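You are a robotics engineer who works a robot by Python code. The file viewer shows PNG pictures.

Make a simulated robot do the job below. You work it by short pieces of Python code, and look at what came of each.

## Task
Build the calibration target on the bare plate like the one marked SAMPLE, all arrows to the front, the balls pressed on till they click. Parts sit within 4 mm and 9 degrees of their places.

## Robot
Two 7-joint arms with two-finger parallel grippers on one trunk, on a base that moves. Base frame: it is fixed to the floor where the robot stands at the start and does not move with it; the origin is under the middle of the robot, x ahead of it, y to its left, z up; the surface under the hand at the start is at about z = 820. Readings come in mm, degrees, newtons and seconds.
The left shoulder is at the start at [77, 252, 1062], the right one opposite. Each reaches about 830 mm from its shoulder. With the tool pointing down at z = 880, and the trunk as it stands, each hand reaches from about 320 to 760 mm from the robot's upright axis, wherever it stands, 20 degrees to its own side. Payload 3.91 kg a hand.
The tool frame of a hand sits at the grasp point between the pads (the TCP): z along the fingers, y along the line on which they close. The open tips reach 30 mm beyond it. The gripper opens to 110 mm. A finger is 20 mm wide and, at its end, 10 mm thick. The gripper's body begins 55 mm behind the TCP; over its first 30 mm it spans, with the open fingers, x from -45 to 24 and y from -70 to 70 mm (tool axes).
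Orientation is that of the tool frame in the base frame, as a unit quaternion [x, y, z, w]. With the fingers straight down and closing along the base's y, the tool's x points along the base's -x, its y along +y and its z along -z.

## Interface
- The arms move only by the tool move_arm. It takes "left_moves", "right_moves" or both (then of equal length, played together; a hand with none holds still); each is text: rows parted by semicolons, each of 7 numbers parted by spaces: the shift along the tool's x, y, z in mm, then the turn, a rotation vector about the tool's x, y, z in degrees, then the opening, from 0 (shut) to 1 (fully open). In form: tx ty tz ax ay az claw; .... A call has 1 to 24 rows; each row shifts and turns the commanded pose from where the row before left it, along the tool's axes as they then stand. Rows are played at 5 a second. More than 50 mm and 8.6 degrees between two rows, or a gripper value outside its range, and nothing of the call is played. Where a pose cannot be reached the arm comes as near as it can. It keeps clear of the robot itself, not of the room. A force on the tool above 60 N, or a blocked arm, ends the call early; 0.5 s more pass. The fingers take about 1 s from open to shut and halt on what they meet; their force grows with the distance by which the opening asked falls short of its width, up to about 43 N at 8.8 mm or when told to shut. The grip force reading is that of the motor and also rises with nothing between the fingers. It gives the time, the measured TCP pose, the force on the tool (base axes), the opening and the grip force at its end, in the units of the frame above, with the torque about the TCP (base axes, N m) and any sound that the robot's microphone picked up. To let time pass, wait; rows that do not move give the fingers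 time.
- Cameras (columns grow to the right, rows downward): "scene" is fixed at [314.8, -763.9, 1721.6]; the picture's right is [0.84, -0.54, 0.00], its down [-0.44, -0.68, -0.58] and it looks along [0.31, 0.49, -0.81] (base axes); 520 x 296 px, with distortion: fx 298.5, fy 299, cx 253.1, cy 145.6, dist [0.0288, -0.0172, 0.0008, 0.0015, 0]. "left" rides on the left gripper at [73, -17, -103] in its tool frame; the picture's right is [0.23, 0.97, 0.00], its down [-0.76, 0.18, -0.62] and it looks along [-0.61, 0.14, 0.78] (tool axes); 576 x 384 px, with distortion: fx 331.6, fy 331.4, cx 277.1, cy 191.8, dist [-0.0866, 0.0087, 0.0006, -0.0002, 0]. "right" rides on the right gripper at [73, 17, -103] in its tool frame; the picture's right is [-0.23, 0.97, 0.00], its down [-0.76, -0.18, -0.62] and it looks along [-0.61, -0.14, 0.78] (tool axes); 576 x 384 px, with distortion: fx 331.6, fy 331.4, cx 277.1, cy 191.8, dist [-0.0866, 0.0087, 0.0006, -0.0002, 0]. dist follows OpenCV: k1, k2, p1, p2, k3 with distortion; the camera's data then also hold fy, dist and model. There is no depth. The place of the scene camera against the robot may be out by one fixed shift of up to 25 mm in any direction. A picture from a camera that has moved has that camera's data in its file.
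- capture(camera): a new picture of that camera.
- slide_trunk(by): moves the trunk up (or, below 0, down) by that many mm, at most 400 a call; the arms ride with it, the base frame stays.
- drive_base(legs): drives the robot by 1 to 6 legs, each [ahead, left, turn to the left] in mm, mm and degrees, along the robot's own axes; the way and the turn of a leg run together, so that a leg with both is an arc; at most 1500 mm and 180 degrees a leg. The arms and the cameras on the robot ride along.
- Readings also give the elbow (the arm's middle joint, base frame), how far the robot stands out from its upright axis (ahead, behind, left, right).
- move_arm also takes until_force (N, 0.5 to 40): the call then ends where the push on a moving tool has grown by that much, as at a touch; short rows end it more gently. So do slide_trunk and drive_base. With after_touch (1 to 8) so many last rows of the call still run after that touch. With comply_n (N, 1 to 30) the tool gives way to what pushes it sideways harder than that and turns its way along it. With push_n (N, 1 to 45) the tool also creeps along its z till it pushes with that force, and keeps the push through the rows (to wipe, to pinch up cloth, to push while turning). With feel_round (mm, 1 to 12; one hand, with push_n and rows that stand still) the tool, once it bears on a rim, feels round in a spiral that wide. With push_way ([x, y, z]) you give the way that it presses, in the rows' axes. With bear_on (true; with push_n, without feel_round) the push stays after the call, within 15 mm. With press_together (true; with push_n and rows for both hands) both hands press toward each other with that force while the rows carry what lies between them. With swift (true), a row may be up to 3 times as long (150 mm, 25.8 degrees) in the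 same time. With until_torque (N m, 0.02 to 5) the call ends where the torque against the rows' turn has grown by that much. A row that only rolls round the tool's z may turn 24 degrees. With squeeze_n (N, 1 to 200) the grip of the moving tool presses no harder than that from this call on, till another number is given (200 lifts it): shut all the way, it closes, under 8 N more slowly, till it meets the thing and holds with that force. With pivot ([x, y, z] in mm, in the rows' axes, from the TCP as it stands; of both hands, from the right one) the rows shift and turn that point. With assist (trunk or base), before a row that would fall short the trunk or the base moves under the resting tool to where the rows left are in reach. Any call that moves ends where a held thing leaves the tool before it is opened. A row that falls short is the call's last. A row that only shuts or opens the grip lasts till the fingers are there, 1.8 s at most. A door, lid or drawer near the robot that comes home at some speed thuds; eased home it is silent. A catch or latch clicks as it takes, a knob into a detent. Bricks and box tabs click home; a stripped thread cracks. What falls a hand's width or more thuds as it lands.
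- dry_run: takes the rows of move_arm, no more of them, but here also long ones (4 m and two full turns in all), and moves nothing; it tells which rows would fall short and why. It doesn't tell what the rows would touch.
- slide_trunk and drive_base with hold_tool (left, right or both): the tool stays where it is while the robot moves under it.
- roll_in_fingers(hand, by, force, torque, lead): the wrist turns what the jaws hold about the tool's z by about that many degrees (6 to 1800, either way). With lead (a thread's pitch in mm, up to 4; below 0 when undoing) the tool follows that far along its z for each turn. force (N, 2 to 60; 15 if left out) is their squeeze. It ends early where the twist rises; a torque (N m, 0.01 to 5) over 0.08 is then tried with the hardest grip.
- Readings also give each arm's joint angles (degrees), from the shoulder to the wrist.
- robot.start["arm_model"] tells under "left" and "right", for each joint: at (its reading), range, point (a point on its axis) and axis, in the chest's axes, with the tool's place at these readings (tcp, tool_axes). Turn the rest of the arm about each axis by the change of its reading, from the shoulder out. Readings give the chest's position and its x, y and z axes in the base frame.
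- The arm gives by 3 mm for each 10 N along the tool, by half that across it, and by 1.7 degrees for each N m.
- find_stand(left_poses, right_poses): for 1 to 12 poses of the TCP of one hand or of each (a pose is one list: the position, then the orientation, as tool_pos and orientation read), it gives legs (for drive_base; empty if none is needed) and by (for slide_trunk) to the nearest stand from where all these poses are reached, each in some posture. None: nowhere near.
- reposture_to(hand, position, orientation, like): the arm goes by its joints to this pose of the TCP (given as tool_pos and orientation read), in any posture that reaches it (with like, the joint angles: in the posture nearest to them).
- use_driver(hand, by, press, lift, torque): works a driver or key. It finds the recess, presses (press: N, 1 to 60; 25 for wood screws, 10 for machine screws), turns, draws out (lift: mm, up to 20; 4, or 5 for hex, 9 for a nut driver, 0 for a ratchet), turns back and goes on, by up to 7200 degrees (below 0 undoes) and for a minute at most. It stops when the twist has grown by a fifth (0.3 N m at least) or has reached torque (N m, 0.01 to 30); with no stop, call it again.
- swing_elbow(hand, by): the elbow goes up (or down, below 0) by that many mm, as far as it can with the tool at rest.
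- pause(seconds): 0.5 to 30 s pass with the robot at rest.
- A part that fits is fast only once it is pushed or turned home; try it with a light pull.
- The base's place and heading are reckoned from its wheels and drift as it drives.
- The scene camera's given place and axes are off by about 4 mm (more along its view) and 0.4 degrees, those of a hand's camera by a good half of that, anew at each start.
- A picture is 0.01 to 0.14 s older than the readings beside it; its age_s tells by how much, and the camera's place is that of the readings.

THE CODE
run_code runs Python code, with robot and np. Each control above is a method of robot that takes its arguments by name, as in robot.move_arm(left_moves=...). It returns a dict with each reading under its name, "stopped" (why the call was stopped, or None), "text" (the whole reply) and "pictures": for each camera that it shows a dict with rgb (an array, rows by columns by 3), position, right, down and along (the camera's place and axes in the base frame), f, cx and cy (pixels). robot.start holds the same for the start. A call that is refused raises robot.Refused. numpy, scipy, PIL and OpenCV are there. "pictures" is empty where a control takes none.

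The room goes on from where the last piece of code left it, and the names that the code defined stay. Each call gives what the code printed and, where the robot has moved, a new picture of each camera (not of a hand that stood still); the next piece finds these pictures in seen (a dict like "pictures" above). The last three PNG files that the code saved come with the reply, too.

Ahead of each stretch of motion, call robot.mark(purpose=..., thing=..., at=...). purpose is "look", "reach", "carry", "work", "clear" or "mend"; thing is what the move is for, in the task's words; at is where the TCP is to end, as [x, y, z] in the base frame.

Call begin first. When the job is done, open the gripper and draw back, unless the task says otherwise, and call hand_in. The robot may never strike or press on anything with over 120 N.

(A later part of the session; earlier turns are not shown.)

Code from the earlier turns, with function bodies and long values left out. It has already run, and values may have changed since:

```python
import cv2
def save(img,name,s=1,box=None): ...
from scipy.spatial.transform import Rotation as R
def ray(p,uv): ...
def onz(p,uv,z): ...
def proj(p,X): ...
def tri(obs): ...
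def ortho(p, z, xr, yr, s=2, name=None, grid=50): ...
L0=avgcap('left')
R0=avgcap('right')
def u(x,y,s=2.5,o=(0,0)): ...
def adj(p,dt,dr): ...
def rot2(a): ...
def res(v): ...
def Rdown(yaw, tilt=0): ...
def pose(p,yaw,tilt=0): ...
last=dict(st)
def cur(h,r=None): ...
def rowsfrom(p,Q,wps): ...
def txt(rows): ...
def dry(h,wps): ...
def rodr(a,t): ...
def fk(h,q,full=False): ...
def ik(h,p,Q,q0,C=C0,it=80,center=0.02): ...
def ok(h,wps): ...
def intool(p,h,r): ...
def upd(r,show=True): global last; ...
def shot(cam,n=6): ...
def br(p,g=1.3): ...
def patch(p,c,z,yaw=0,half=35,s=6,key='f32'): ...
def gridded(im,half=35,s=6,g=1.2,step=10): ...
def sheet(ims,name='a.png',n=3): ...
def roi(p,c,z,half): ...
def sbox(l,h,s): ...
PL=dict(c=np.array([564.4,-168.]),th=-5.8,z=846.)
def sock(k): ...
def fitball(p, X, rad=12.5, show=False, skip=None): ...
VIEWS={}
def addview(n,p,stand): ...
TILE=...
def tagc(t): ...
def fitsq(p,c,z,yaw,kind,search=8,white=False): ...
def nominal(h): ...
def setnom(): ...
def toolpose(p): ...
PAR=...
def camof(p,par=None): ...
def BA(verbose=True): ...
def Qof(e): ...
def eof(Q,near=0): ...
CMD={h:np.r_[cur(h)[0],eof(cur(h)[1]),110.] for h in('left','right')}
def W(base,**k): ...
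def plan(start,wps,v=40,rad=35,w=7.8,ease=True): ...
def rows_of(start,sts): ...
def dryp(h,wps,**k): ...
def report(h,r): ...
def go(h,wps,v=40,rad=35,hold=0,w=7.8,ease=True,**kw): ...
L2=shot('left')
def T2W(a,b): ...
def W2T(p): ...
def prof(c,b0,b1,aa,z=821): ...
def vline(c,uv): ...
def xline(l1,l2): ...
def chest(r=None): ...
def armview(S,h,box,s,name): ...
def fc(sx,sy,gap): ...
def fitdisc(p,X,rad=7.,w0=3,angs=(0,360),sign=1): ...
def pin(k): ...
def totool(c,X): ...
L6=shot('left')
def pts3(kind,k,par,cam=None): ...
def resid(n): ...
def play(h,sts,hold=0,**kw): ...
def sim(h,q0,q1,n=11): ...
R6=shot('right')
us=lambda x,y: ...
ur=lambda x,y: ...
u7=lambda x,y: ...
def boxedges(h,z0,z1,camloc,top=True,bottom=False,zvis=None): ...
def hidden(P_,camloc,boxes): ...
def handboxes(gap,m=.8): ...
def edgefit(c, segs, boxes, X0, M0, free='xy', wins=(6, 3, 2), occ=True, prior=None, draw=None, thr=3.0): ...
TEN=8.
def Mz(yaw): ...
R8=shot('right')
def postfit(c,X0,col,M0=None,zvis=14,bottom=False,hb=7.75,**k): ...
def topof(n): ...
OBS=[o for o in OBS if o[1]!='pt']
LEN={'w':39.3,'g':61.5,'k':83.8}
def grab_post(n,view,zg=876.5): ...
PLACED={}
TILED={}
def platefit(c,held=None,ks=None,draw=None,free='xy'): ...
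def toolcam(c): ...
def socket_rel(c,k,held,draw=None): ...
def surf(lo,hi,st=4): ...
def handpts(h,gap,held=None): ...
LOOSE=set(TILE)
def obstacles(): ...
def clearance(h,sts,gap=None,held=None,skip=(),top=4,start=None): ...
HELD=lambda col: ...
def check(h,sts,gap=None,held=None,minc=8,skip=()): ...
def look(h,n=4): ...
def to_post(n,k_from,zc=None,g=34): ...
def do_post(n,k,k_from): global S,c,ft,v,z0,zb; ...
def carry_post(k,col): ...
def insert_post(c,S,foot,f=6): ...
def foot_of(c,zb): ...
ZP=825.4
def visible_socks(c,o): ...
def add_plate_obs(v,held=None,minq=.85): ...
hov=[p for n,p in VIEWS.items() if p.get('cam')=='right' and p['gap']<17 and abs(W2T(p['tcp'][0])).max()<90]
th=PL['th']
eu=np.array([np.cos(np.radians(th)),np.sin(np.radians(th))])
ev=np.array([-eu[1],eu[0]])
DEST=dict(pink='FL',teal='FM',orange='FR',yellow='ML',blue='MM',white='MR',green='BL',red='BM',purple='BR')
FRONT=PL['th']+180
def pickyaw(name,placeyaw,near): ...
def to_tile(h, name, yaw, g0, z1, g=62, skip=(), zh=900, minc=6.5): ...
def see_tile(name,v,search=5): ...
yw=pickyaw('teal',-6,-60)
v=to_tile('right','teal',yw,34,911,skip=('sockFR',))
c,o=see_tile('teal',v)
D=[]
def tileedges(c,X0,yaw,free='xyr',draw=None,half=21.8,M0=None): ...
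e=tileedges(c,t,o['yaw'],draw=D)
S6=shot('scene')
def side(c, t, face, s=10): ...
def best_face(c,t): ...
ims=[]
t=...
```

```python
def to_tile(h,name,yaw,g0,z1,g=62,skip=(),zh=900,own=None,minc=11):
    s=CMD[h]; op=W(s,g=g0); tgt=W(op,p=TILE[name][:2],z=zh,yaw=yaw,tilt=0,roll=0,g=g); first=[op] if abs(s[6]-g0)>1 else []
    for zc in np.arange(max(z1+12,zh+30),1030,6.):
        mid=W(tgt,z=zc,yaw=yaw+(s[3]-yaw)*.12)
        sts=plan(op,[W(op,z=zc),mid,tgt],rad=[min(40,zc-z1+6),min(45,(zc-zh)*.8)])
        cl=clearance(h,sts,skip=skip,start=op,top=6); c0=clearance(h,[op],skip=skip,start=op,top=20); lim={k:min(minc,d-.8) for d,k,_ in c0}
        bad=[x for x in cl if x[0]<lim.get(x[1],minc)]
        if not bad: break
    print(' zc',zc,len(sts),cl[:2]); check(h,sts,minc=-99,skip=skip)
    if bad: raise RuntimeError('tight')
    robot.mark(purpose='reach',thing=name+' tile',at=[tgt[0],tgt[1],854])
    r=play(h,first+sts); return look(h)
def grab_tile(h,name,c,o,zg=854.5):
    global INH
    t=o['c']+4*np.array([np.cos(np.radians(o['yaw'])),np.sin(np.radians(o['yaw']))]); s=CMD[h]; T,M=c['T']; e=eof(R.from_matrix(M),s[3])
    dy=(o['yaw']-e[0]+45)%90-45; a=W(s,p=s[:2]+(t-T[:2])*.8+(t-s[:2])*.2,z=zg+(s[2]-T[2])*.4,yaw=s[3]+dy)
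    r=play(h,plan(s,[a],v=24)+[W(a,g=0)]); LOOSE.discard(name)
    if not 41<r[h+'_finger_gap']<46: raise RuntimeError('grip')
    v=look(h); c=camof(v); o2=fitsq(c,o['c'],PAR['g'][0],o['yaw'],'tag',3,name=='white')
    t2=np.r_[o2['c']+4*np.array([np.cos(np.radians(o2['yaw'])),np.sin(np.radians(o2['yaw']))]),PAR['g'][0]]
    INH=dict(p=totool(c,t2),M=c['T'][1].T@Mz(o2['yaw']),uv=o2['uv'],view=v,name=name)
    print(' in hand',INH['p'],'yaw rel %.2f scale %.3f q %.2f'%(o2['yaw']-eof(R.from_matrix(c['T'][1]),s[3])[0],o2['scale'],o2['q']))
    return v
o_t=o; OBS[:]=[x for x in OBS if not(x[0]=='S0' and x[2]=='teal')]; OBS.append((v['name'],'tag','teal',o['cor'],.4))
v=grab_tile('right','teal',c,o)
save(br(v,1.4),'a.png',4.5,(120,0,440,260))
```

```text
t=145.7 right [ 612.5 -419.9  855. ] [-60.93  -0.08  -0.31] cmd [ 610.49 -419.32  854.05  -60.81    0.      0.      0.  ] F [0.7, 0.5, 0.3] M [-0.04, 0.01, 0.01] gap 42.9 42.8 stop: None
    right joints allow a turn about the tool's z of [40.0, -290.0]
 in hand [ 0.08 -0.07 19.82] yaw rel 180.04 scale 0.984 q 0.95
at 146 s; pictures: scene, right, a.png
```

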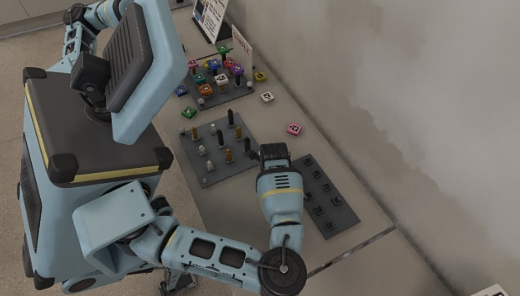

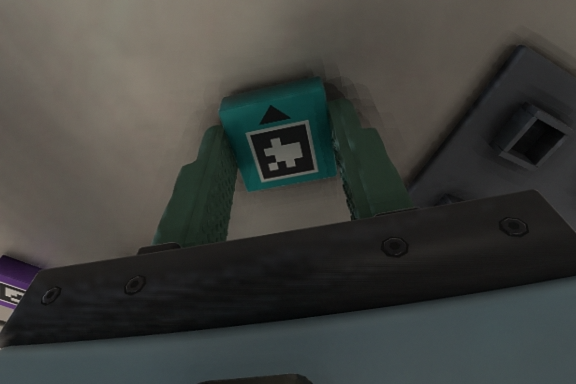

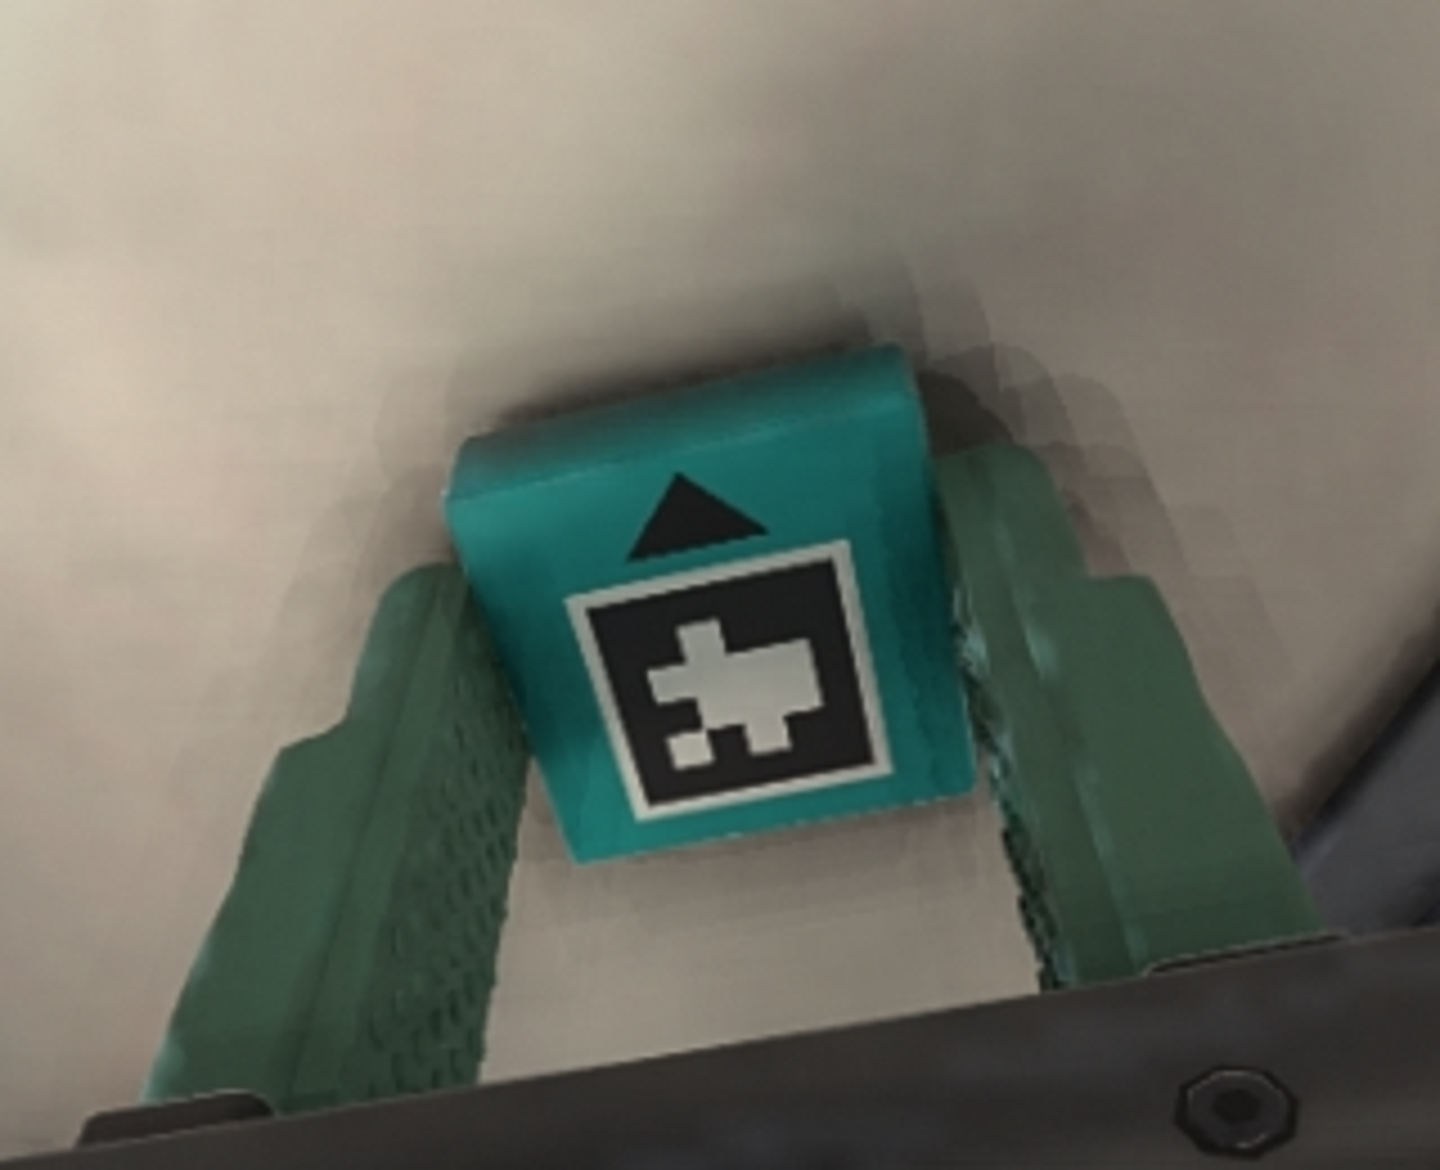

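```python
def THELD(): p=INH['p']; return ((p[0]-22,-22,p[2]),(p[0]+22,22,p[2]+15))
def tenon(k): return np.r_[sock(k)[:2],ZP+LEN[PLACED[k]]+TEN]
BIAS={'right':np.array([-.9,.2]),'left':np.array([-.7,0.])}
def carry_tile(h,name,yaw,above=7,minc=12):
    k=DEST[name]; s=CMD[h]; T=tenon(k)
    rel=np.degrees(np.arctan2(*((Qof((yaw,0,0)).as_matrix()@INH['M'])[1::-1,0]))); yaw+=(FRONT-rel+180)%360-180; print(' place yaw %.1f'%yaw)
    off=Qof((yaw,0,0)).apply(INH['p']+[0,0,14.9]); P_=T-off+np.r_[BIAS[h],above]; zh=P_[2]; e=W(s,p=P_,yaw=yaw); skip=('post'+k,)
    for zc in np.arange(zh+28,1040,6.):
        wps=[W(s,z=zc),W(e,z=zc,yaw=yaw+(s[3]-yaw)*.05),W(e,dz=8)]
        sts=plan(s,wps,rad=[min(70,zc-s[2]-18),min(35,zc-zh-15)])+[W(e,dz=2.5),e]
        cl=clearance(h,sts,44,THELD(),top=6,skip=skip); c0=clearance(h,[e],44,THELD(),skip=skip,start=e,top=20)+clearance(h,[s],44,THELD(),skip=skip,start=s,top=20)
        lim={}
        for d,kk,_ in c0: lim[kk]=min(lim.get(kk,minc),d-1.2)
        bad=[x for x in cl if x[0]<lim.get(x[1],minc)]
        if not bad: break
    print(' zc',zc,len(sts),cl[:2]); check(h,sts,44,THELD(),-99,skip)
    if bad: raise RuntimeError('tight')
    robot.mark(purpose='carry',thing=name+' tile',at=list(P_-[0,0,above+8]))
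    r=play(h,sts,hold=1); return look(h)
def aim_tile(h,v,usevision=True):
    k=DEST[INH['name']]; c=camof(v); ct=toolcam(c); p=INH['p']; a=np.degrees(np.arctan2(INH['M'][1,0],INH['M'][0,0]))
    o=fitsq(ct,p[:2]-4*INH['M'][:2,0],p[2],a,'tag',2,INH['name']=='white'); print(' tile moved in hand by',o['c']-(p[:2]-4*INH['M'][:2,0]),'scale %.3f q %.2f'%(o['scale'],o['q']))
    D=[]; f=platefit(c,held=((p[0]-22,-22,p[2]),(p[0]+22,22,p[2]+15)),free='xyz',draw=D); T=tenon(k)
    print(' plate fit',None if f is None else (f['v'],f['n'],f['inl']))
    if f is not None: sheet(D,'b.png',1)
    if usevision and f is not None and f['n']>60 and f['inl']>.85 and np.abs(f['v']).max()<2.5: T=T+f['M']@f['v']*.75
    d=T-(c['T'][0]+c['T'][1]@(p+[0,0,14.9])); print(' offset to tenon',d); return d
def seat_tile(h,d,f=6):
    s=CMD[h]; a=W(s,p=s[:2]+d[:2]*.85); z0=s[2]+d[2]
    zs=[s[2]-2]+list(np.arange(z0+2,z0-15,-2.5))
    r=play(h,[W(a,z=z) for z in zs],until_force=f); dep=z0-CMD[h][2]; print(' depth on tenon %.1f'%dep); return dep
v=carry_tile('right','teal',-6)
save(br(v,1.4),'a.png',2.5)
d=aim_tile('right',v)
```

```text
place yaw -6.0
 zc 942.4229885998718 13 [(12.7, ('held', 'postMR'), [529.0, -240.0, 942.0, -25.0]), (17.5, ('finger', 'postMR'), [545.0, -276.0, 942.0, -32.0])]
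 clearance [(12.7, ('held', 'postMR'), [529.0, -240.0, 942.0, -25.0]), (17.5, ('finger', 'postMR'), [545.0, -276.0, 942.0, -32.0])]
 t=148.8 right [ 494.  -163.7  916.3] [-6.07  0.34  0.02] cmd [ 493.94 -161.75  914.42   -6.05    0.      0.      0.  ] F [1.1, -0.1, -0.7] M [0.01, 0.01, 0.02] gap 42.9 43.1 stop: None
    right joints allow a turn about the tool's z of [60.0, -280.0]
 tile moved in hand by [0.02 0.  ] scale 0.985 q 0.89
 plate fit (array([-0.28, -0.6 ,  0.28]), 211, np.float64(0.99))
 offset to tenon [ 0.63  1.27 -8.66]
at 149 s; pictures: scene, right, a.png, b.png
```

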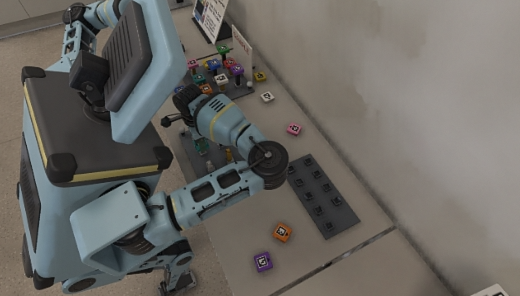

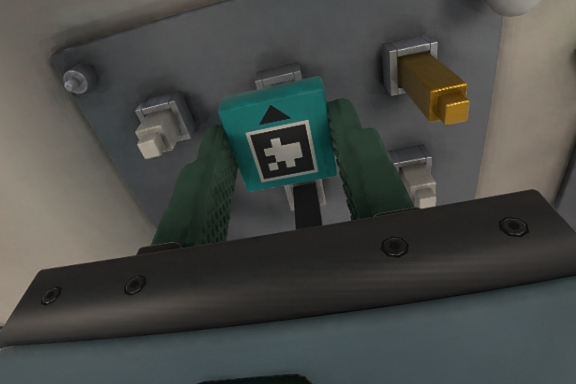

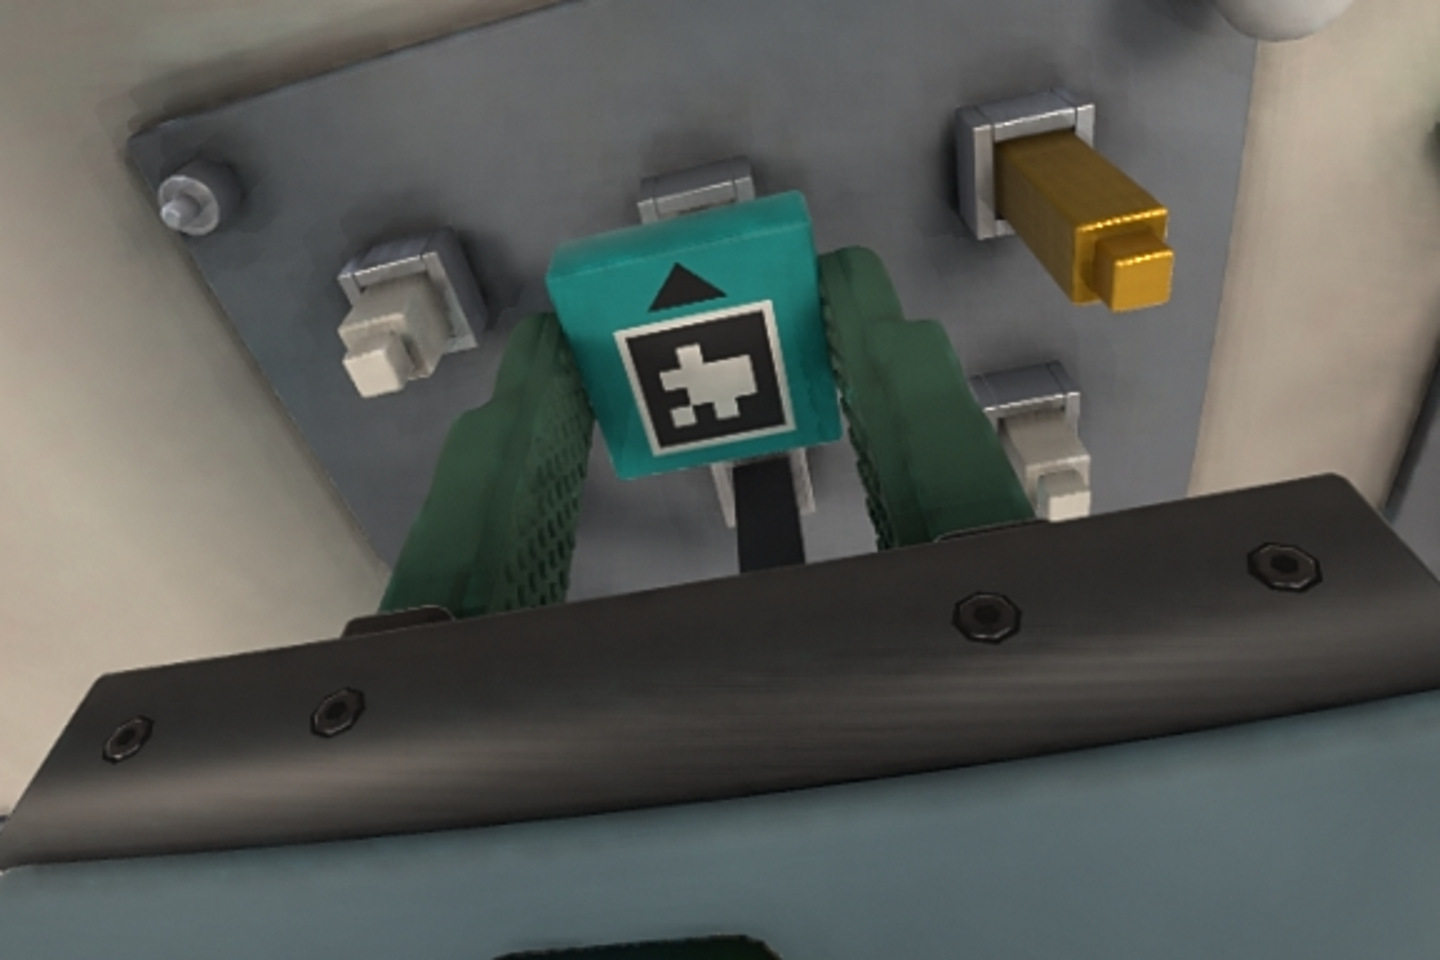

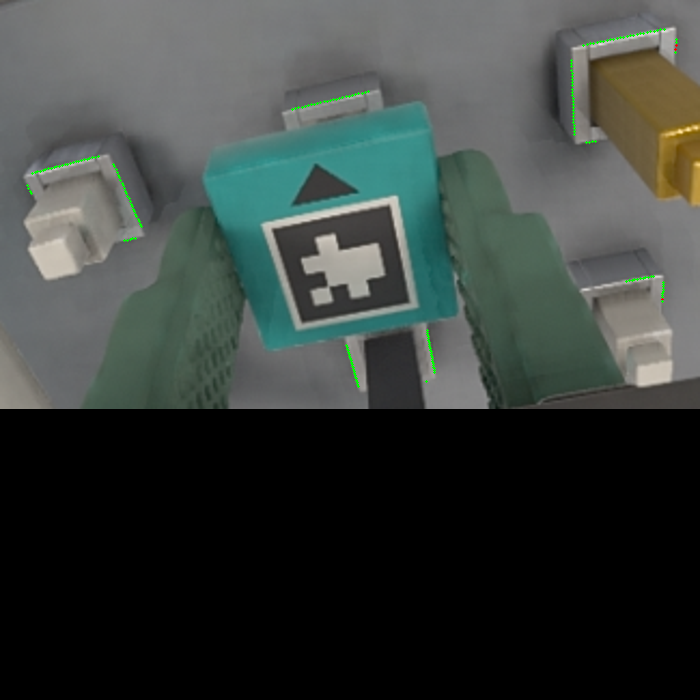

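```python
dep=seat_tile('right',d)
v=look('right'); c=camof(v); print('tile top z',(c['T'][0]+c['T'][1]@INH['p']))
d2=aim_tile('right',v)
```

```text
t=151.0 right [ 495.4 -161.8  900.6] [-6.07  0.23  0.01] cmd [ 494.48 -160.67  900.6    -6.05    0.      0.      0.  ] F [0.2, 0.2, 1.7] M [0.02, 0.05, 0.02] gap 42.9 42.9 stop: stopped in row 8 (right hand): the force on the tool changed by as much as was asked; the commanded pose now lies on the row's line, as far along as the tool got
    right joints allow a turn about the tool's z of [60.0, -280.0]
 depth on tenon 5.2
tile top z [ 495.27 -161.69  880.  ]
 tile moved in hand by [0.01 0.  ] scale 0.985 q 0.87
 plate fit (array([-0.15,  0.12,  0.06]), 200, np.float64(0.88))
 offset to tenon [-0.66 -0.21  7.64]
at 151 s; pictures: scene, right, b.png
```

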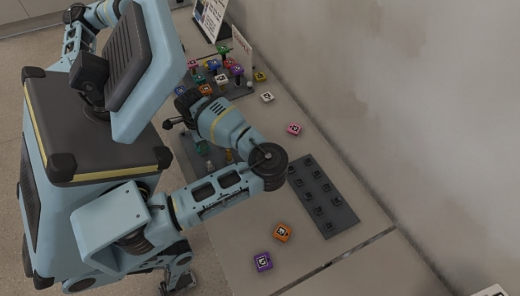

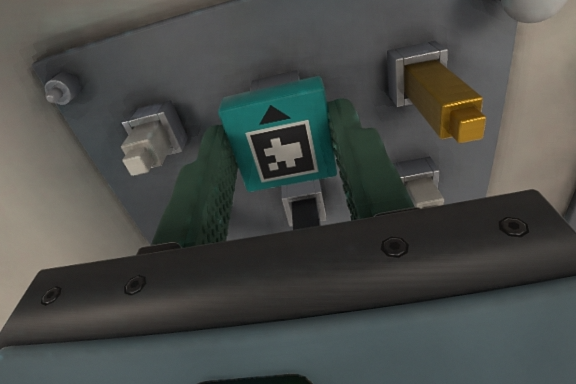

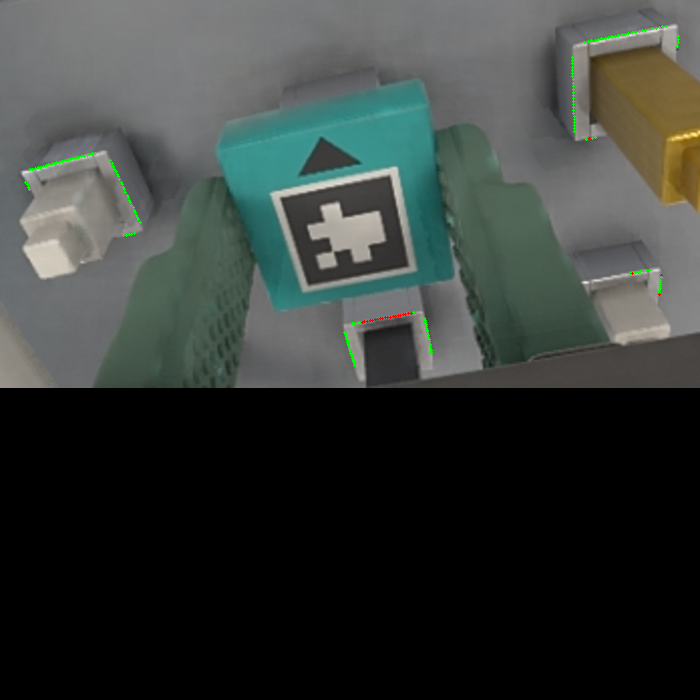

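```python
TILED['FM']='teal'
def release_z(k): return ZP+LEN[PLACED[k]]+15+38
yw=pickyaw('orange',-6,110); print(yw)
v=to_tile('right','orange',yw,58,release_z('FM'),skip=('postFM',))
c,o=see_tile('orange',v); OBS.append((v['name'],'tag','orange',o['cor'],.4))
assert o['q']>.85
v=grab_tile('right','orange',c,o)
```

```text
114.82776141460192
 zc 930.0 18 [(6.1, ('finger', 'tileFM'), [494.0, -161.0, 914.0, -6.0]), (20.0, ('finger', 'postFL'), [494.0, -161.0, 914.0, -6.0])]
 clearance [(6.1, ('finger', 'tileFM'), [494.0, -161.0, 914.0, -6.0]), (20.0, ('finger', 'postFL'), [494.0, -161.0, 914.0, -6.0])]
 t=155.4 right [ 567.7 -551.2  898.6] [114.91  -0.03   0.25] cmd [ 564.49 -550.27  900.    114.83    0.      0.     62.  ] F [-0.1, 1.2, 0.6] M [-0.01, 0.02, -0.01] gap 61.1 0.0 stop: None
    right joints allow a turn about the tool's z of [240.0, -100.0]
 tag orange [ 3.26 -0.28] yaw -65.2 scale 0.990 q 0.99
 t=157.4 right [ 566.3 -550.8  853.7] [114.91  -0.18   0.29] cmd [ 565.51 -549.88  854.92  114.64    0.      0.      0.  ] F [-0.5, -0.8, -0.4] M [-0.01, 0.03, 0.01] gap 43.2 42.3 stop: None
    right joints allow a turn about the tool's z of [240.0, -100.0]
 in hand [ 0.8  -0.06 18.1 ] yaw rel -179.97 scale 0.986 q 0.97
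at 157 s; pictures: scene, right
```

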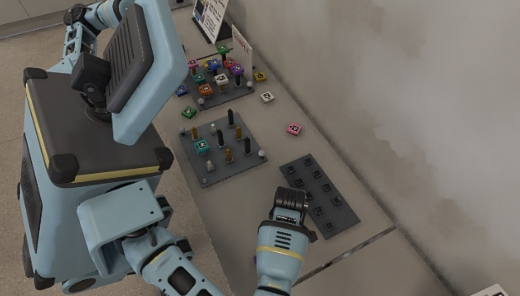

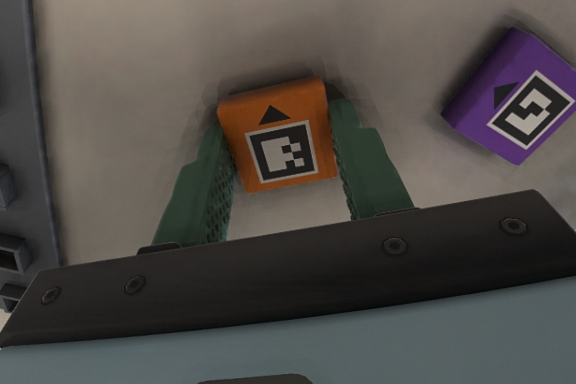

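```python
def redo_inh():
    c=camof(INH['view']); nm=INH['name']; t=c['T'][0]+c['T'][1]@INH['p']; Mw=c['T'][1]@INH['M']; y=np.degrees(np.arctan2(Mw[1,0],Mw[0,0]))
    o2=fitsq(c,t[:2]-4*Mw[:2,0],PAR['g'][0],y,'tag',4,nm=='white')
    t2=np.r_[o2['c']+4*np.array([np.cos(np.radians(o2['yaw'])),np.sin(np.radians(o2['yaw']))]),PAR['g'][0]]
    INH.update(p=totool(c,t2),M=c['T'][1].T@Mz(o2['yaw'])); print(' in hand',INH['p'],o2['q'])
def axes():
    global th,eu,ev,FRONT
    th=PL['th']; eu=np.array([np.cos(np.radians(th)),np.sin(np.radians(th))]); ev=np.array([-eu[1],eu[0]]); FRONT=th+180
c,o=see_tile('purple',v,6)
if o['q']>.85: OBS.append((v['name'],'tag','purple',o['cor'],.6))
zrim=PL['z']; BA(); axes(); ZP+=PL['z']-zrim; print(ZP); redo_inh()
v=carry_tile('right','orange',-6)
d=aim_tile('right',v)
```

```text
tag purple [ 3.21 -1.01] yaw -14.4 scale 0.987 q 0.99
mleft [-3.88  2.07  1.45 -0.38  0.23 -0.08] +- [0.45 0.24 1.17 0.07 0.08 0.07]
mright [-2.13 -2.4  -0.4   0.02 -0.17 -0.08] +- [0.42 0.18 1.16 0.04 0.06 0.05]
scene [ 9.97 -6.2  -3.67 -0.03  0.18 -0.2 ] +- [3.07 2.55 2.45 0.15 0.18 0.09]
st0 [ 2.35 -3.12  0.04] +- [0.51 0.53 0.07]
plate [ 567.84 -169.53   -5.98  844.24   71.93] +- [0.38 0.17 0.05 1.17 0.06]
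g [835.74  23.67 839.63] +- [1.21 0.07 1.31]
bM [ 744.94 -211.74] +- [0.59 0.36]
bR [ 852.76 -634.  ] +- [0.77 0.43]
f [ 9.68  0.98 28.58  0.25] +- [0.3  0.14 1.24 0.56]
pin [110.   839.26 107.49 112.04 107.55 112.38 108.45 111.81] +- [1.   1.26 0.36 0.25 0.32 0.32 0.39 0.31]
bM2 [ 712.66 -286.06] +- [0.58 0.33]
pF1 [ 721.87 -386.8   915.23] +- [0.88 0.47 1.96]
pF2 [ 715.17 -442.7   893.96] +- [0.62 0.44 1.45]
pF3 [ 709.26 -498.04  871.17] +- [0.55 0.52 1.33]
pB1 [ 790.49 -393.74  871.48] +- [0.89 0.52 1.63]
pB3 [ 778.7  -504.94  894.86] +- [1.04 1.   1.74]
pB4 [ 773.39 -562.43  917.78] +- [0.85 1.05 1.49]
pF5 [ 697.6  -609.06  871.35] +- [1.83 0.74 2.62]
pB2 [ 785.25 -449.32  890.81] +- [1.26 0.99 1.88]
{'L0': 0.3, 'R0': 0.2, 'L1': 0.8, 'R1': 1.2, 'S0': 0.4, 'L2': 0.2, 'L4': 0.8, 'L3': 0.8, 'R2': 0.4, 'L5': 0.7, 'L6': 0.2, 'L7': 0.1, 'R3': 0.3, 'R4': 0.3, 'R6': 0.2, 'R8': 0.4, 'R10': 0.3, 'R11': 0.2, 'R122': 0.3, 'R124': 0.3, 'R125': 0.2, 'R127': 0.2, 'R129': 0.1, 'R131': 0.1, 'R133': 0.3, 'R135': 0.1, 'R137': 0.2, 'R138': 0.3, 'R139': 0.2, 'R143': 0.2, 'R144': 0.1}
825.4924801389299
 in hand [-0.7   0.03 18.18] 0.9725243127477903
 place yaw -6.0
 zc 940.8774355753314 21 [(16.5, ('finger', 'tileFM'), [487.0, -233.0, 913.0, -6.0]), (26.9, ('held', 'tileFM'), [487.0, -233.0, 915.0, -6.0])]
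 clearance [(16.5, ('finger', 'tileFM'), [487.0, -233.0, 913.0, -6.0]), (26.9, ('held', 'tileFM'), [487.0, -233.0, 915.0, -6.0])]
 t=161.9 right [ 487.1 -234.1  912.5] [-5.84  0.01 -0.11] cmd [ 487.14 -233.4   912.88   -6.04    0.      0.      0.  ] F [-0.1, 1.0, -0.6] M [0.0, 0.02, 0.01] gap 43.2 42.9 stop: None
    right joints allow a turn about the tool's z of [60.0, -280.0]
 tile moved in hand by [-0.09 -0.01] scale 0.988 q 0.85
 plate fit (array([-0.24, -0.51, -0.08]), 204, np.float64(0.97))
 offset to tenon [ 0.55  0.42 -6.44]
at 162 s; pictures: scene, right, b.png
```

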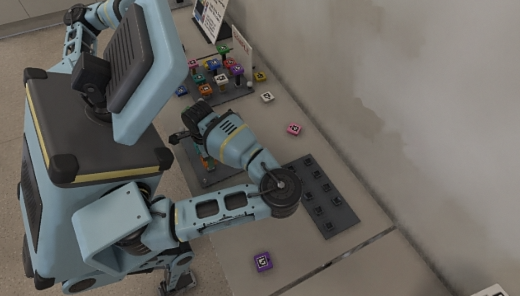

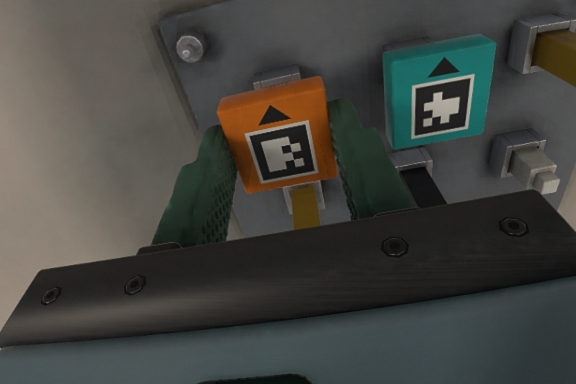

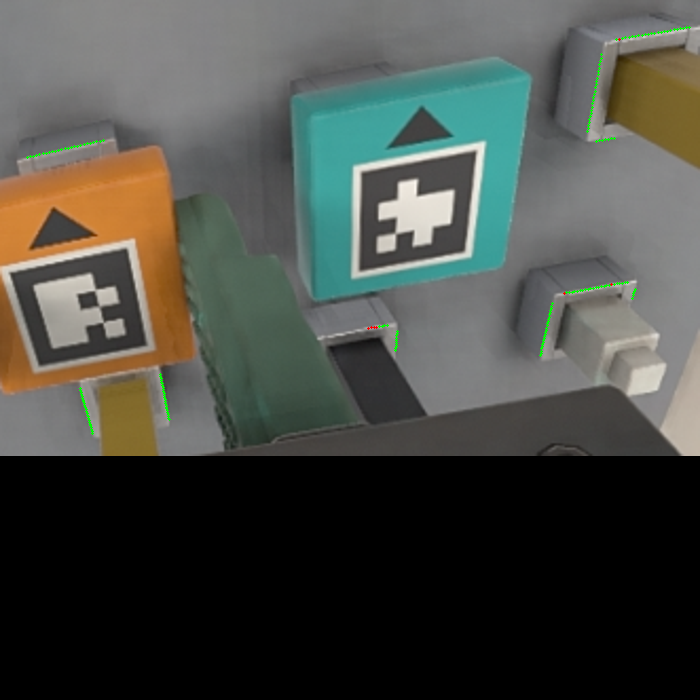

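```python
def tile_check(c,name):
    k=DEST[name]; z=ZP+LEN[PLACED[k]]+15.2; t=list(sock(k)[:2])+[FRONT]
    o=fitsq(c,tagc(t),z,FRONT,'tag',4,name=='white')
    if o is None: return None
    d=o['c']+4*np.array([np.cos(np.radians(o['yaw'])),np.sin(np.radians(o['yaw']))])-sock(k)[:2]
    print(' placed',name,'off',np.array([d@eu,d@ev]),'yaw off %.1f scale %.3f q %.2f'%(o['yaw']-FRONT,o['scale'],o['q'])); return o
tile_check(camof(v),'teal')
def finish(h,d):
    dep=seat_tile(h,d); v=look(h); c=camof(v); k=DEST[INH['name']]
    top=(c['T'][0]+c['T'][1]@INH['p']); err=top[2]-(ZP+LEN[PLACED[k]]+15); print(' tile top',top,'height error %.1f'%err)
    if err>3: raise RuntimeError('not home')
    TILED[k]=INH['name']; return v
v=finish('right',d)
```

```text
placed teal off [-0.08 -0.18] yaw off -0.1 scale 0.985 q 0.97
 t=164.0 right [ 487.8 -234.2  898.6] [-5.85  0.11  0.12] cmd [ 487.6  -233.05  898.6    -6.04    0.      0.      0.  ] F [-0.2, 0.2, 1.4] M [0.02, -0.03, 0.03] gap 43.2 42.6 stop: stopped in row 8 (right hand): the force on the tool changed by as much as was asked; the commanded pose now lies on the row's line, as far along as the tool got
    right joints allow a turn about the tool's z of [60.0, -280.0]
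 depth on tenon 7.8
 tile top [ 488.13 -233.98  880.19] height error 0.4
at 164 s; pictures: scene, right
```

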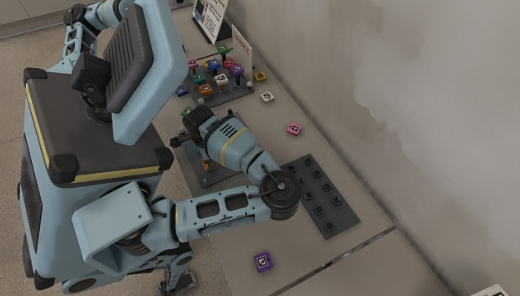

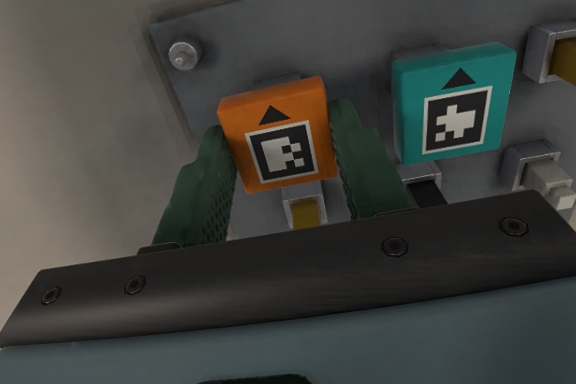

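```python
yw=pickyaw('purple',84,-100); print(yw)
try:
    e=W(CMD['right'],p=TILE['purple'][:2],z=900,yaw=yw,g=62)
    print(dryp('right',[W(CMD['right'],z=935),W(e,z=935),W(e,z=854)]))
    b=W(e,p=sock('BR')[:2],z=985,yaw=84)
    print(dry('right',[(w_[:3],Qof(w_[3:6]),.5) for w_ in (W(CMD['right'],z=935),W(e,z=935),W(e,z=854),W(e,z=985),(W(e,z=985)+b)/2,b,W(b,z=942))])['text'])
except Exception as ex: print(ex)
```

```text
-104.39750398116087
(17, 'every row is in reach')
every row is in reach
at 164 s; pictures: scene
```

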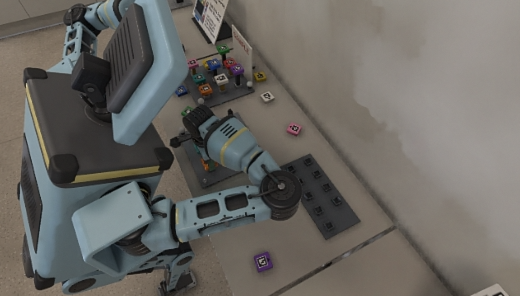

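```python
def carry_tile(h,name,yaw,above=7,minc=12,via=None):
    k=DEST[name]; s=CMD[h]; T=tenon(k)
    rel=np.degrees(np.arctan2(*((Qof((yaw,0,0)).as_matrix()@INH['M'])[1::-1,0]))); yaw+=(FRONT-rel+180)%360-180; print(' place yaw %.1f'%yaw)
    off=Qof((yaw,0,0)).apply(INH['p']+[0,0,14.9]); P_=T-off+np.r_[BIAS[h],above]; zh=P_[2]; e=W(s,p=P_,yaw=yaw); skip=('post'+k,); D_=yaw-s[3]
    c0=clearance(h,[e],44,THELD(),skip=skip,start=e,top=20)+clearance(h,[s],44,THELD(),skip=skip,start=s,top=20); lim={}
    for d,kk,_ in c0: lim[kk]=min(lim.get(kk,minc),d-1.2)
    for zc in np.arange(zh+28,1040,6.):
        for fr in((.22,0) if abs(D_)>100 else (0,)):
            wps=([W(s,dz=22)] if fr else [])+[W(s,z=zc,yaw=s[3]+fr*D_),W(e,z=zc,yaw=yaw-D_*.05),W(e,dz=8)]
            rad=([8] if fr else [])+[min(70,zc-s[2]-18),min(35,zc-zh-15)]
            sts=plan(s,wps,rad=rad,w=8.3)+[W(e,dz=2.5),e]; parts=[sts]
            if len(sts)>23:
                m=W(e,z=zc-8); p1=plan(s,wps[:-1]+[m],rad=rad[:-1]+[20],w=8.45); p2=plan(m,[W(e,dz=2.5)],v=14)+[e]; sts=p1+p2; parts=[p1,p2]
                if len(p1)>24: parts=[p1[:24],p1[24:]+p2]
            cl=clearance(h,sts,44,THELD(),top=6,skip=skip); bad=[x for x in cl if x[0]<lim.get(x[1],minc)]
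            if not bad: break
        if not bad: break
    print(' zc',zc,[len(p_) for p_ in parts],cl[:2]); check(h,sts,44,THELD(),-99,skip)
    if bad: raise RuntimeError('tight')
    robot.mark(purpose='carry',thing=name+' tile',at=list(P_-[0,0,above+8]))
    for p_ in parts:
        r=play(h,p_,hold=int(p_ is parts[-1]))
        if r['stopped']: raise RuntimeError('stopped')
    return look(h)
v=to_tile('right','purple',yw,58,release_z('FR'),skip=('postFR',))
c,o=see_tile('purple',v); OBS.append((v['name'],'tag','purple',o['cor'],.4))
assert o['q']>.85
v=grab_tile('right','purple',c,o)
```

```text
zc 930.0 15 [(5.8, ('finger', 'tileFR'), [488.0, -233.0, 913.0, -6.0]), (9.2, ('finger', 'tileFM'), [488.0, -233.0, 913.0, -6.0])]
 clearance [(5.8, ('finger', 'tileFR'), [488.0, -233.0, 913.0, -6.0]), (9.2, ('finger', 'tileFM'), [488.0, -233.0, 913.0, -6.0])]
 t=166.5 right [ 482.  -413.7  929.9] [-49.29  -0.     0.  ] cmd [ 471.4  -589.32  900.   -104.4     0.      0.     62.  ] F [-0.5, 0.5, -0.6] M [0.0, 0.04, -0.03] gap 58.9 0.0 stop: None
    right hand out of reach, approached as far as the arm can row 9 (row 9: joint 4 at its end (1 is at the shoulder); short by 32.0 mm and 8.0 degrees)
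    right joints allow a turn about the tool's z of [40.0, -300.0]
 tag purple [-6.73 -3.  ] yaw -5.5 scale 1.100 q 0.45
Traceback (most recent call last):
  File "code80", line 28, in <module>
    assert o['q']>.85
           ^^^^^^^^^^
AssertionError
at 166 s; pictures: scene, right
```

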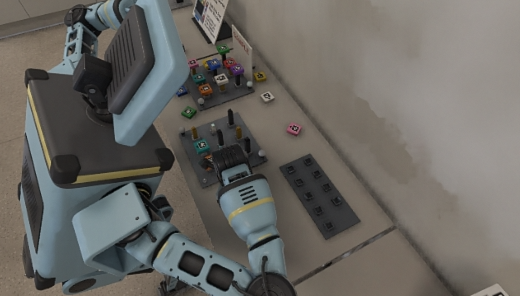

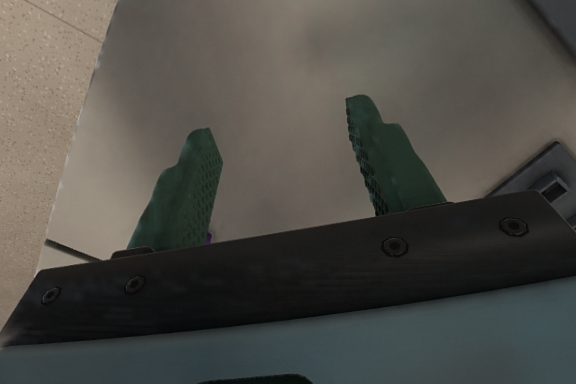

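```python
print(last['text'])
OBS[:]=[x for x in OBS if x[0]!=v['name']]
```

```text
clock: 166.5
left_tool_pos: [534.4, 170.5, 1002.1]
left_orientation: [-0.174, 0.985, -0.001, -0.001]
left_contact_force: [0.2, -0.7, -0.2]
left_moment: [0.01, -0.02, -0.02]
left_finger_gap: 61.3
left_finger_force: 0.0
left_joint angles: [138.2, 75.0, -81.8, 126.9, -71.8, 105.9, -105.0]
left_elbow: [342.2, 391.8, 1098.0]
right_tool_pos: [482.0, -413.7, 929.9]
right_orientation: [0.417, 0.909, 0.0, 0.0]
right_contact_force: [-0.5, 0.5, -0.6]
right_moment: [0.0, 0.04, -0.03]
right_finger_gap: 58.9
right_finger_force: 0.0
right_joint angles: [128.4, 63.9, -82.2, 143.9, 102.4, -95.5, 129.9]
right_elbow: [400.2, -711.4, 1085.6]
right hand out of reach, approached as far as the arm can: row 9 (row 9: joint 4 at its end (1 is at the shoulder); short by 32.0 mm and 8.0 degrees)
right joints allow a turn about the tool's z of: [40.0, -300.0]
trunk travel left (down, up): [-329.0, 186.0]
robot x, y, heading: [156.3, -170.2, 0.0]
stands out: [430.0, 311.0, 635.0, 602.0]
chest position: [216.5, -170.5, 1072.2]
chest axes: [[0.8455, -0.0017, -0.534], [0.0018, 1.0, -0.0003], [0.534, -0.0008, 0.8455]]
at 166 s; pictures: none, as the robot has not moved
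```

```python
print(robot.dry_run(right_moves='0 0 0 0 0 0 0.53')['text'])
c=camof(v); s=np.r_[c['T'][0],eof(R.from_matrix(c['T'][1])),58.9]; print(s)
# probe: turning about z until joint 7 ends tells the commanded yaw
for a_ in(30,34,38,42,46,50): print(a_,robot.dry_run(right_moves='-15 -15 0 0 0 %f 0.53'%a_)['text'][:150])
def wristdist(h,s_):
    C=chest(); sh=C[0]+C[1]@np.array([20,252 if h=='left' else -252,0]); return np.linalg.norm(s_[:3]-190*Qof(s_[3:6]).apply([0,0,1.])-sh)
print(wristdist('right',s),wristdist('right',W(s,p=TILE['purple'][:2],z=854)))
```

```text
every row is in reach
[ 481.94 -412.83  930.04  -49.22   -0.04   -0.06   58.9 ]
30 every row is in reach
34 every row is in reach
38 every row is in reach
42 every row is in reach
46 every row is in reach
50 every row is in reach
256.1731742009186 291.7020150772808
at 166 s; pictures: scene
```

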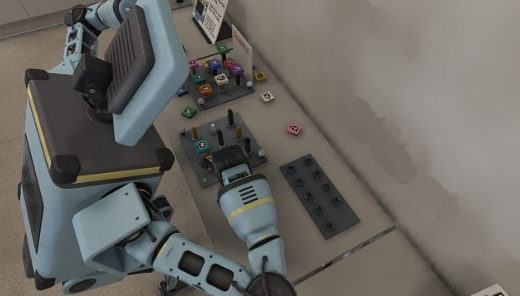

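```python
CMD['right']=s.copy()
_play=play
def play(h,sts,hold=0,**kw):
    wd=[wristdist(h,x) for x in sts]
    if min(wd[1:] or wd)<262 or max(wd)>640: raise RuntimeError('wrist distance %.0f..%.0f'%(min(wd),max(wd)))
    r=_play(h,sts,hold,**kw)
    if any('out of reach' in k for k in r):
        t,Q=cur(h,r); CMD[h]=np.r_[t,eof(Q,CMD[h][3]),CMD[h][6]]; raise RuntimeError('fell short')
    return r
e=W(s,p=TILE['purple'][:2],z=900,yaw=yw,tilt=0,roll=0,g=62)
wps=[W(e,p=(505,-480,936),yaw=-68,g=60),W(e,x=e[0]+3,z=930,yaw=yw+6),e]
sts=plan(s,wps,rad=[40,22]); check('right',sts); print([round(wristdist('right',x)) for x in sts])
robot.mark(purpose='reach',thing='purple tile',at=[e[0],e[1],854])
r=play('right',sts); v=look('right'); c,o=see_tile('purple',v)
```

```text
clearance []
[259, 267, 277, 283, 286, 290, 296, 295, 292]
 t=168.8 right [ 472.4 -588.5  899.9] [-104.38   -0.12   -0.34] cmd [ 471.4  -589.32  900.   -104.4     0.      0.     62.  ] F [-0.4, 0.6, -0.2] M [0.01, -0.01, 0.04] gap 61.8 0.0 stop: None
    right joints allow a turn about the tool's z of [20.0, -310.0]
 tag purple [-0.26  0.14] yaw -14.5 scale 0.986 q 0.98
at 169 s; pictures: scene, right
```

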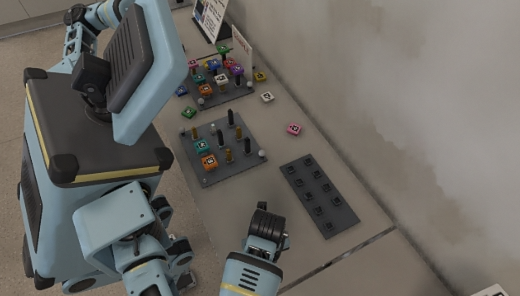

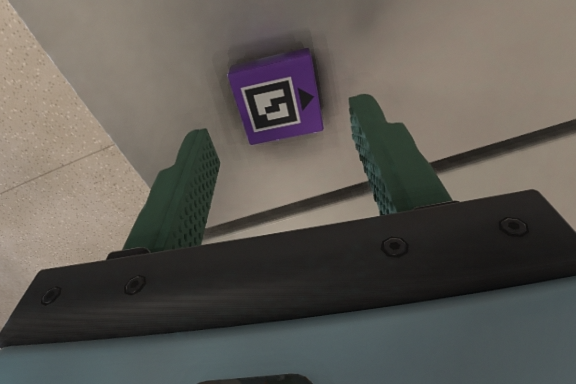

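```python
OBS.append((v['name'],'tag','purple',o['cor'],.4))
v=grab_tile('right','purple',c,o)
v=carry_tile('right','purple',84)
d=aim_tile('right',v)
```

```text
t=170.8 right [ 470.3 -588.7  854.8] [-104.38   -0.12   -0.34] cmd [ 470.05 -590.2   854.71 -104.41    0.      0.      0.  ] F [0.3, 0.4, 0.8] M [0.03, -0.05, 0.0] gap 43.5 42.7 stop: None
    right joints allow a turn about the tool's z of [20.0, -310.0]
 in hand [-0.79  0.43 19.21] yaw rel 89.96 scale 0.988 q 0.92
 place yaw 84.1
 zc 986.4051471872517 [24, 5] []
 clearance []
 t=176.0 right [ 630.4 -249.7  979.9] [81.49  0.07  0.09] cmd [ 631.28 -249.52  980.78   81.17    0.      0.      0.  ] F [0.0, -0.6, -0.5] M [-0.01, 0.04, -0.01] gap 43.5 42.9 stop: None
    right joints allow a turn about the tool's z of [180.0, -170.0]
 t=177.4 right [ 633.2 -246.8  956.5] [83.84  0.08  0.09] cmd [ 631.39 -249.27  958.41   84.07    0.      0.      0.  ] F [-0.3, 0.0, -0.5] M [-0.04, 0.03, -0.01] gap 43.5 42.9 stop: None
    right joints allow a turn about the tool's z of [180.0, -160.0]
 tile moved in hand by [-0.01  0.  ] scale 0.988 q 0.95
 plate fit (array([ 0.59,  0.23, -0.67]), 169, np.float64(0.96))
 offset to tenon [-0.32 -2.02 -5.91]
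at 177 s; pictures: scene, right, b.png
```

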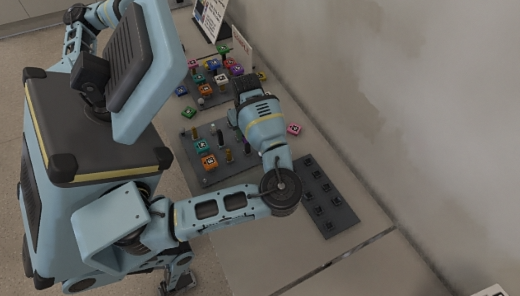

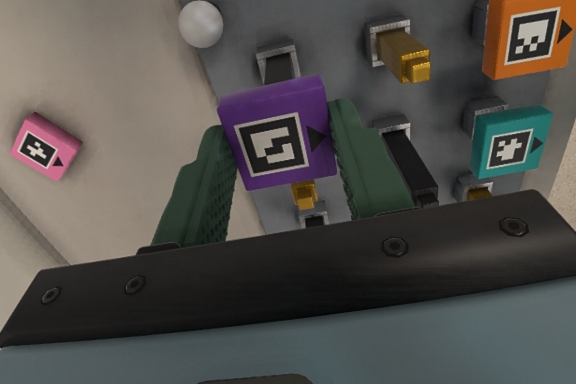

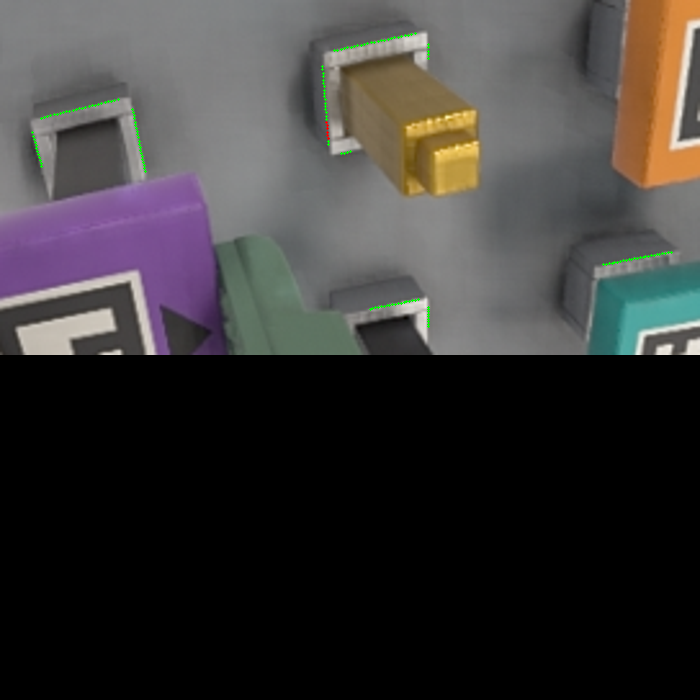

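```python
EB={'right':np.array([1.1,0.]),'left':np.array([.9,-.2])}
def seat_tile(h,d,f=6):
    s=CMD[h]; T=camof(v)['T'][0]; eh=T[:2]-s[:2]; ef=EB[h]+.5*(eh-EB[h]); P_=T[:2]+d[:2]-ef; print(' lag',eh,'shift',P_-s[:2])
    a=W(s,p=P_); z0=s[2]+d[2]
    zs=[s[2]-1.5]+list(np.arange(min(z0+2,s[2]-3),z0-15,-2.5))
    r=play(h,[W(a,z=z) for z in zs],until_force=f); dep=z0-CMD[h][2]; print(' depth on tenon %.1f'%dep); return dep
for nm in('teal','orange'): tile_check(camof(v),nm)
v=finish('right',d); d=aim_tile('right',v)
```

```text
placed teal off [1.31 0.18] yaw off -0.1 scale 0.987 q 0.98
 placed orange off [ 1.35 -0.82] yaw off 0.2 scale 0.984 q 0.99
 lag [1.71 1.88] shift [-0.02 -1.08]
 t=179.4 right [ 631.5 -247.8  946.7] [83.84  0.09 -0.08] cmd [ 631.38 -250.35  946.7    84.07    0.      0.      0.  ] F [0.4, 0.2, 0.8] M [-0.04, -0.03, -0.03] gap 43.5 42.1 stop: stopped in row 7 (right hand): the force on the tool changed by as much as was asked; the commanded pose now lies on the row's line, as far along as the tool got
    right joints allow a turn about the tool's z of [180.0, -160.0]
 depth on tenon 5.8
 tile top [ 631.6 -247.9  927.4] height error 3.1
Traceback (most recent call last):
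  File "code85", line 9, in <module>
    v=finish('right',d); d=aim_tile('right',v)
  File "code78", line 12, in finish
    if err>3: raise RuntimeError('not home')
              ^^^^^^^^^^^^^^^^^^^^^^^^^^^^^^
RuntimeError: not home
at 179 s; pictures: scene, right
```

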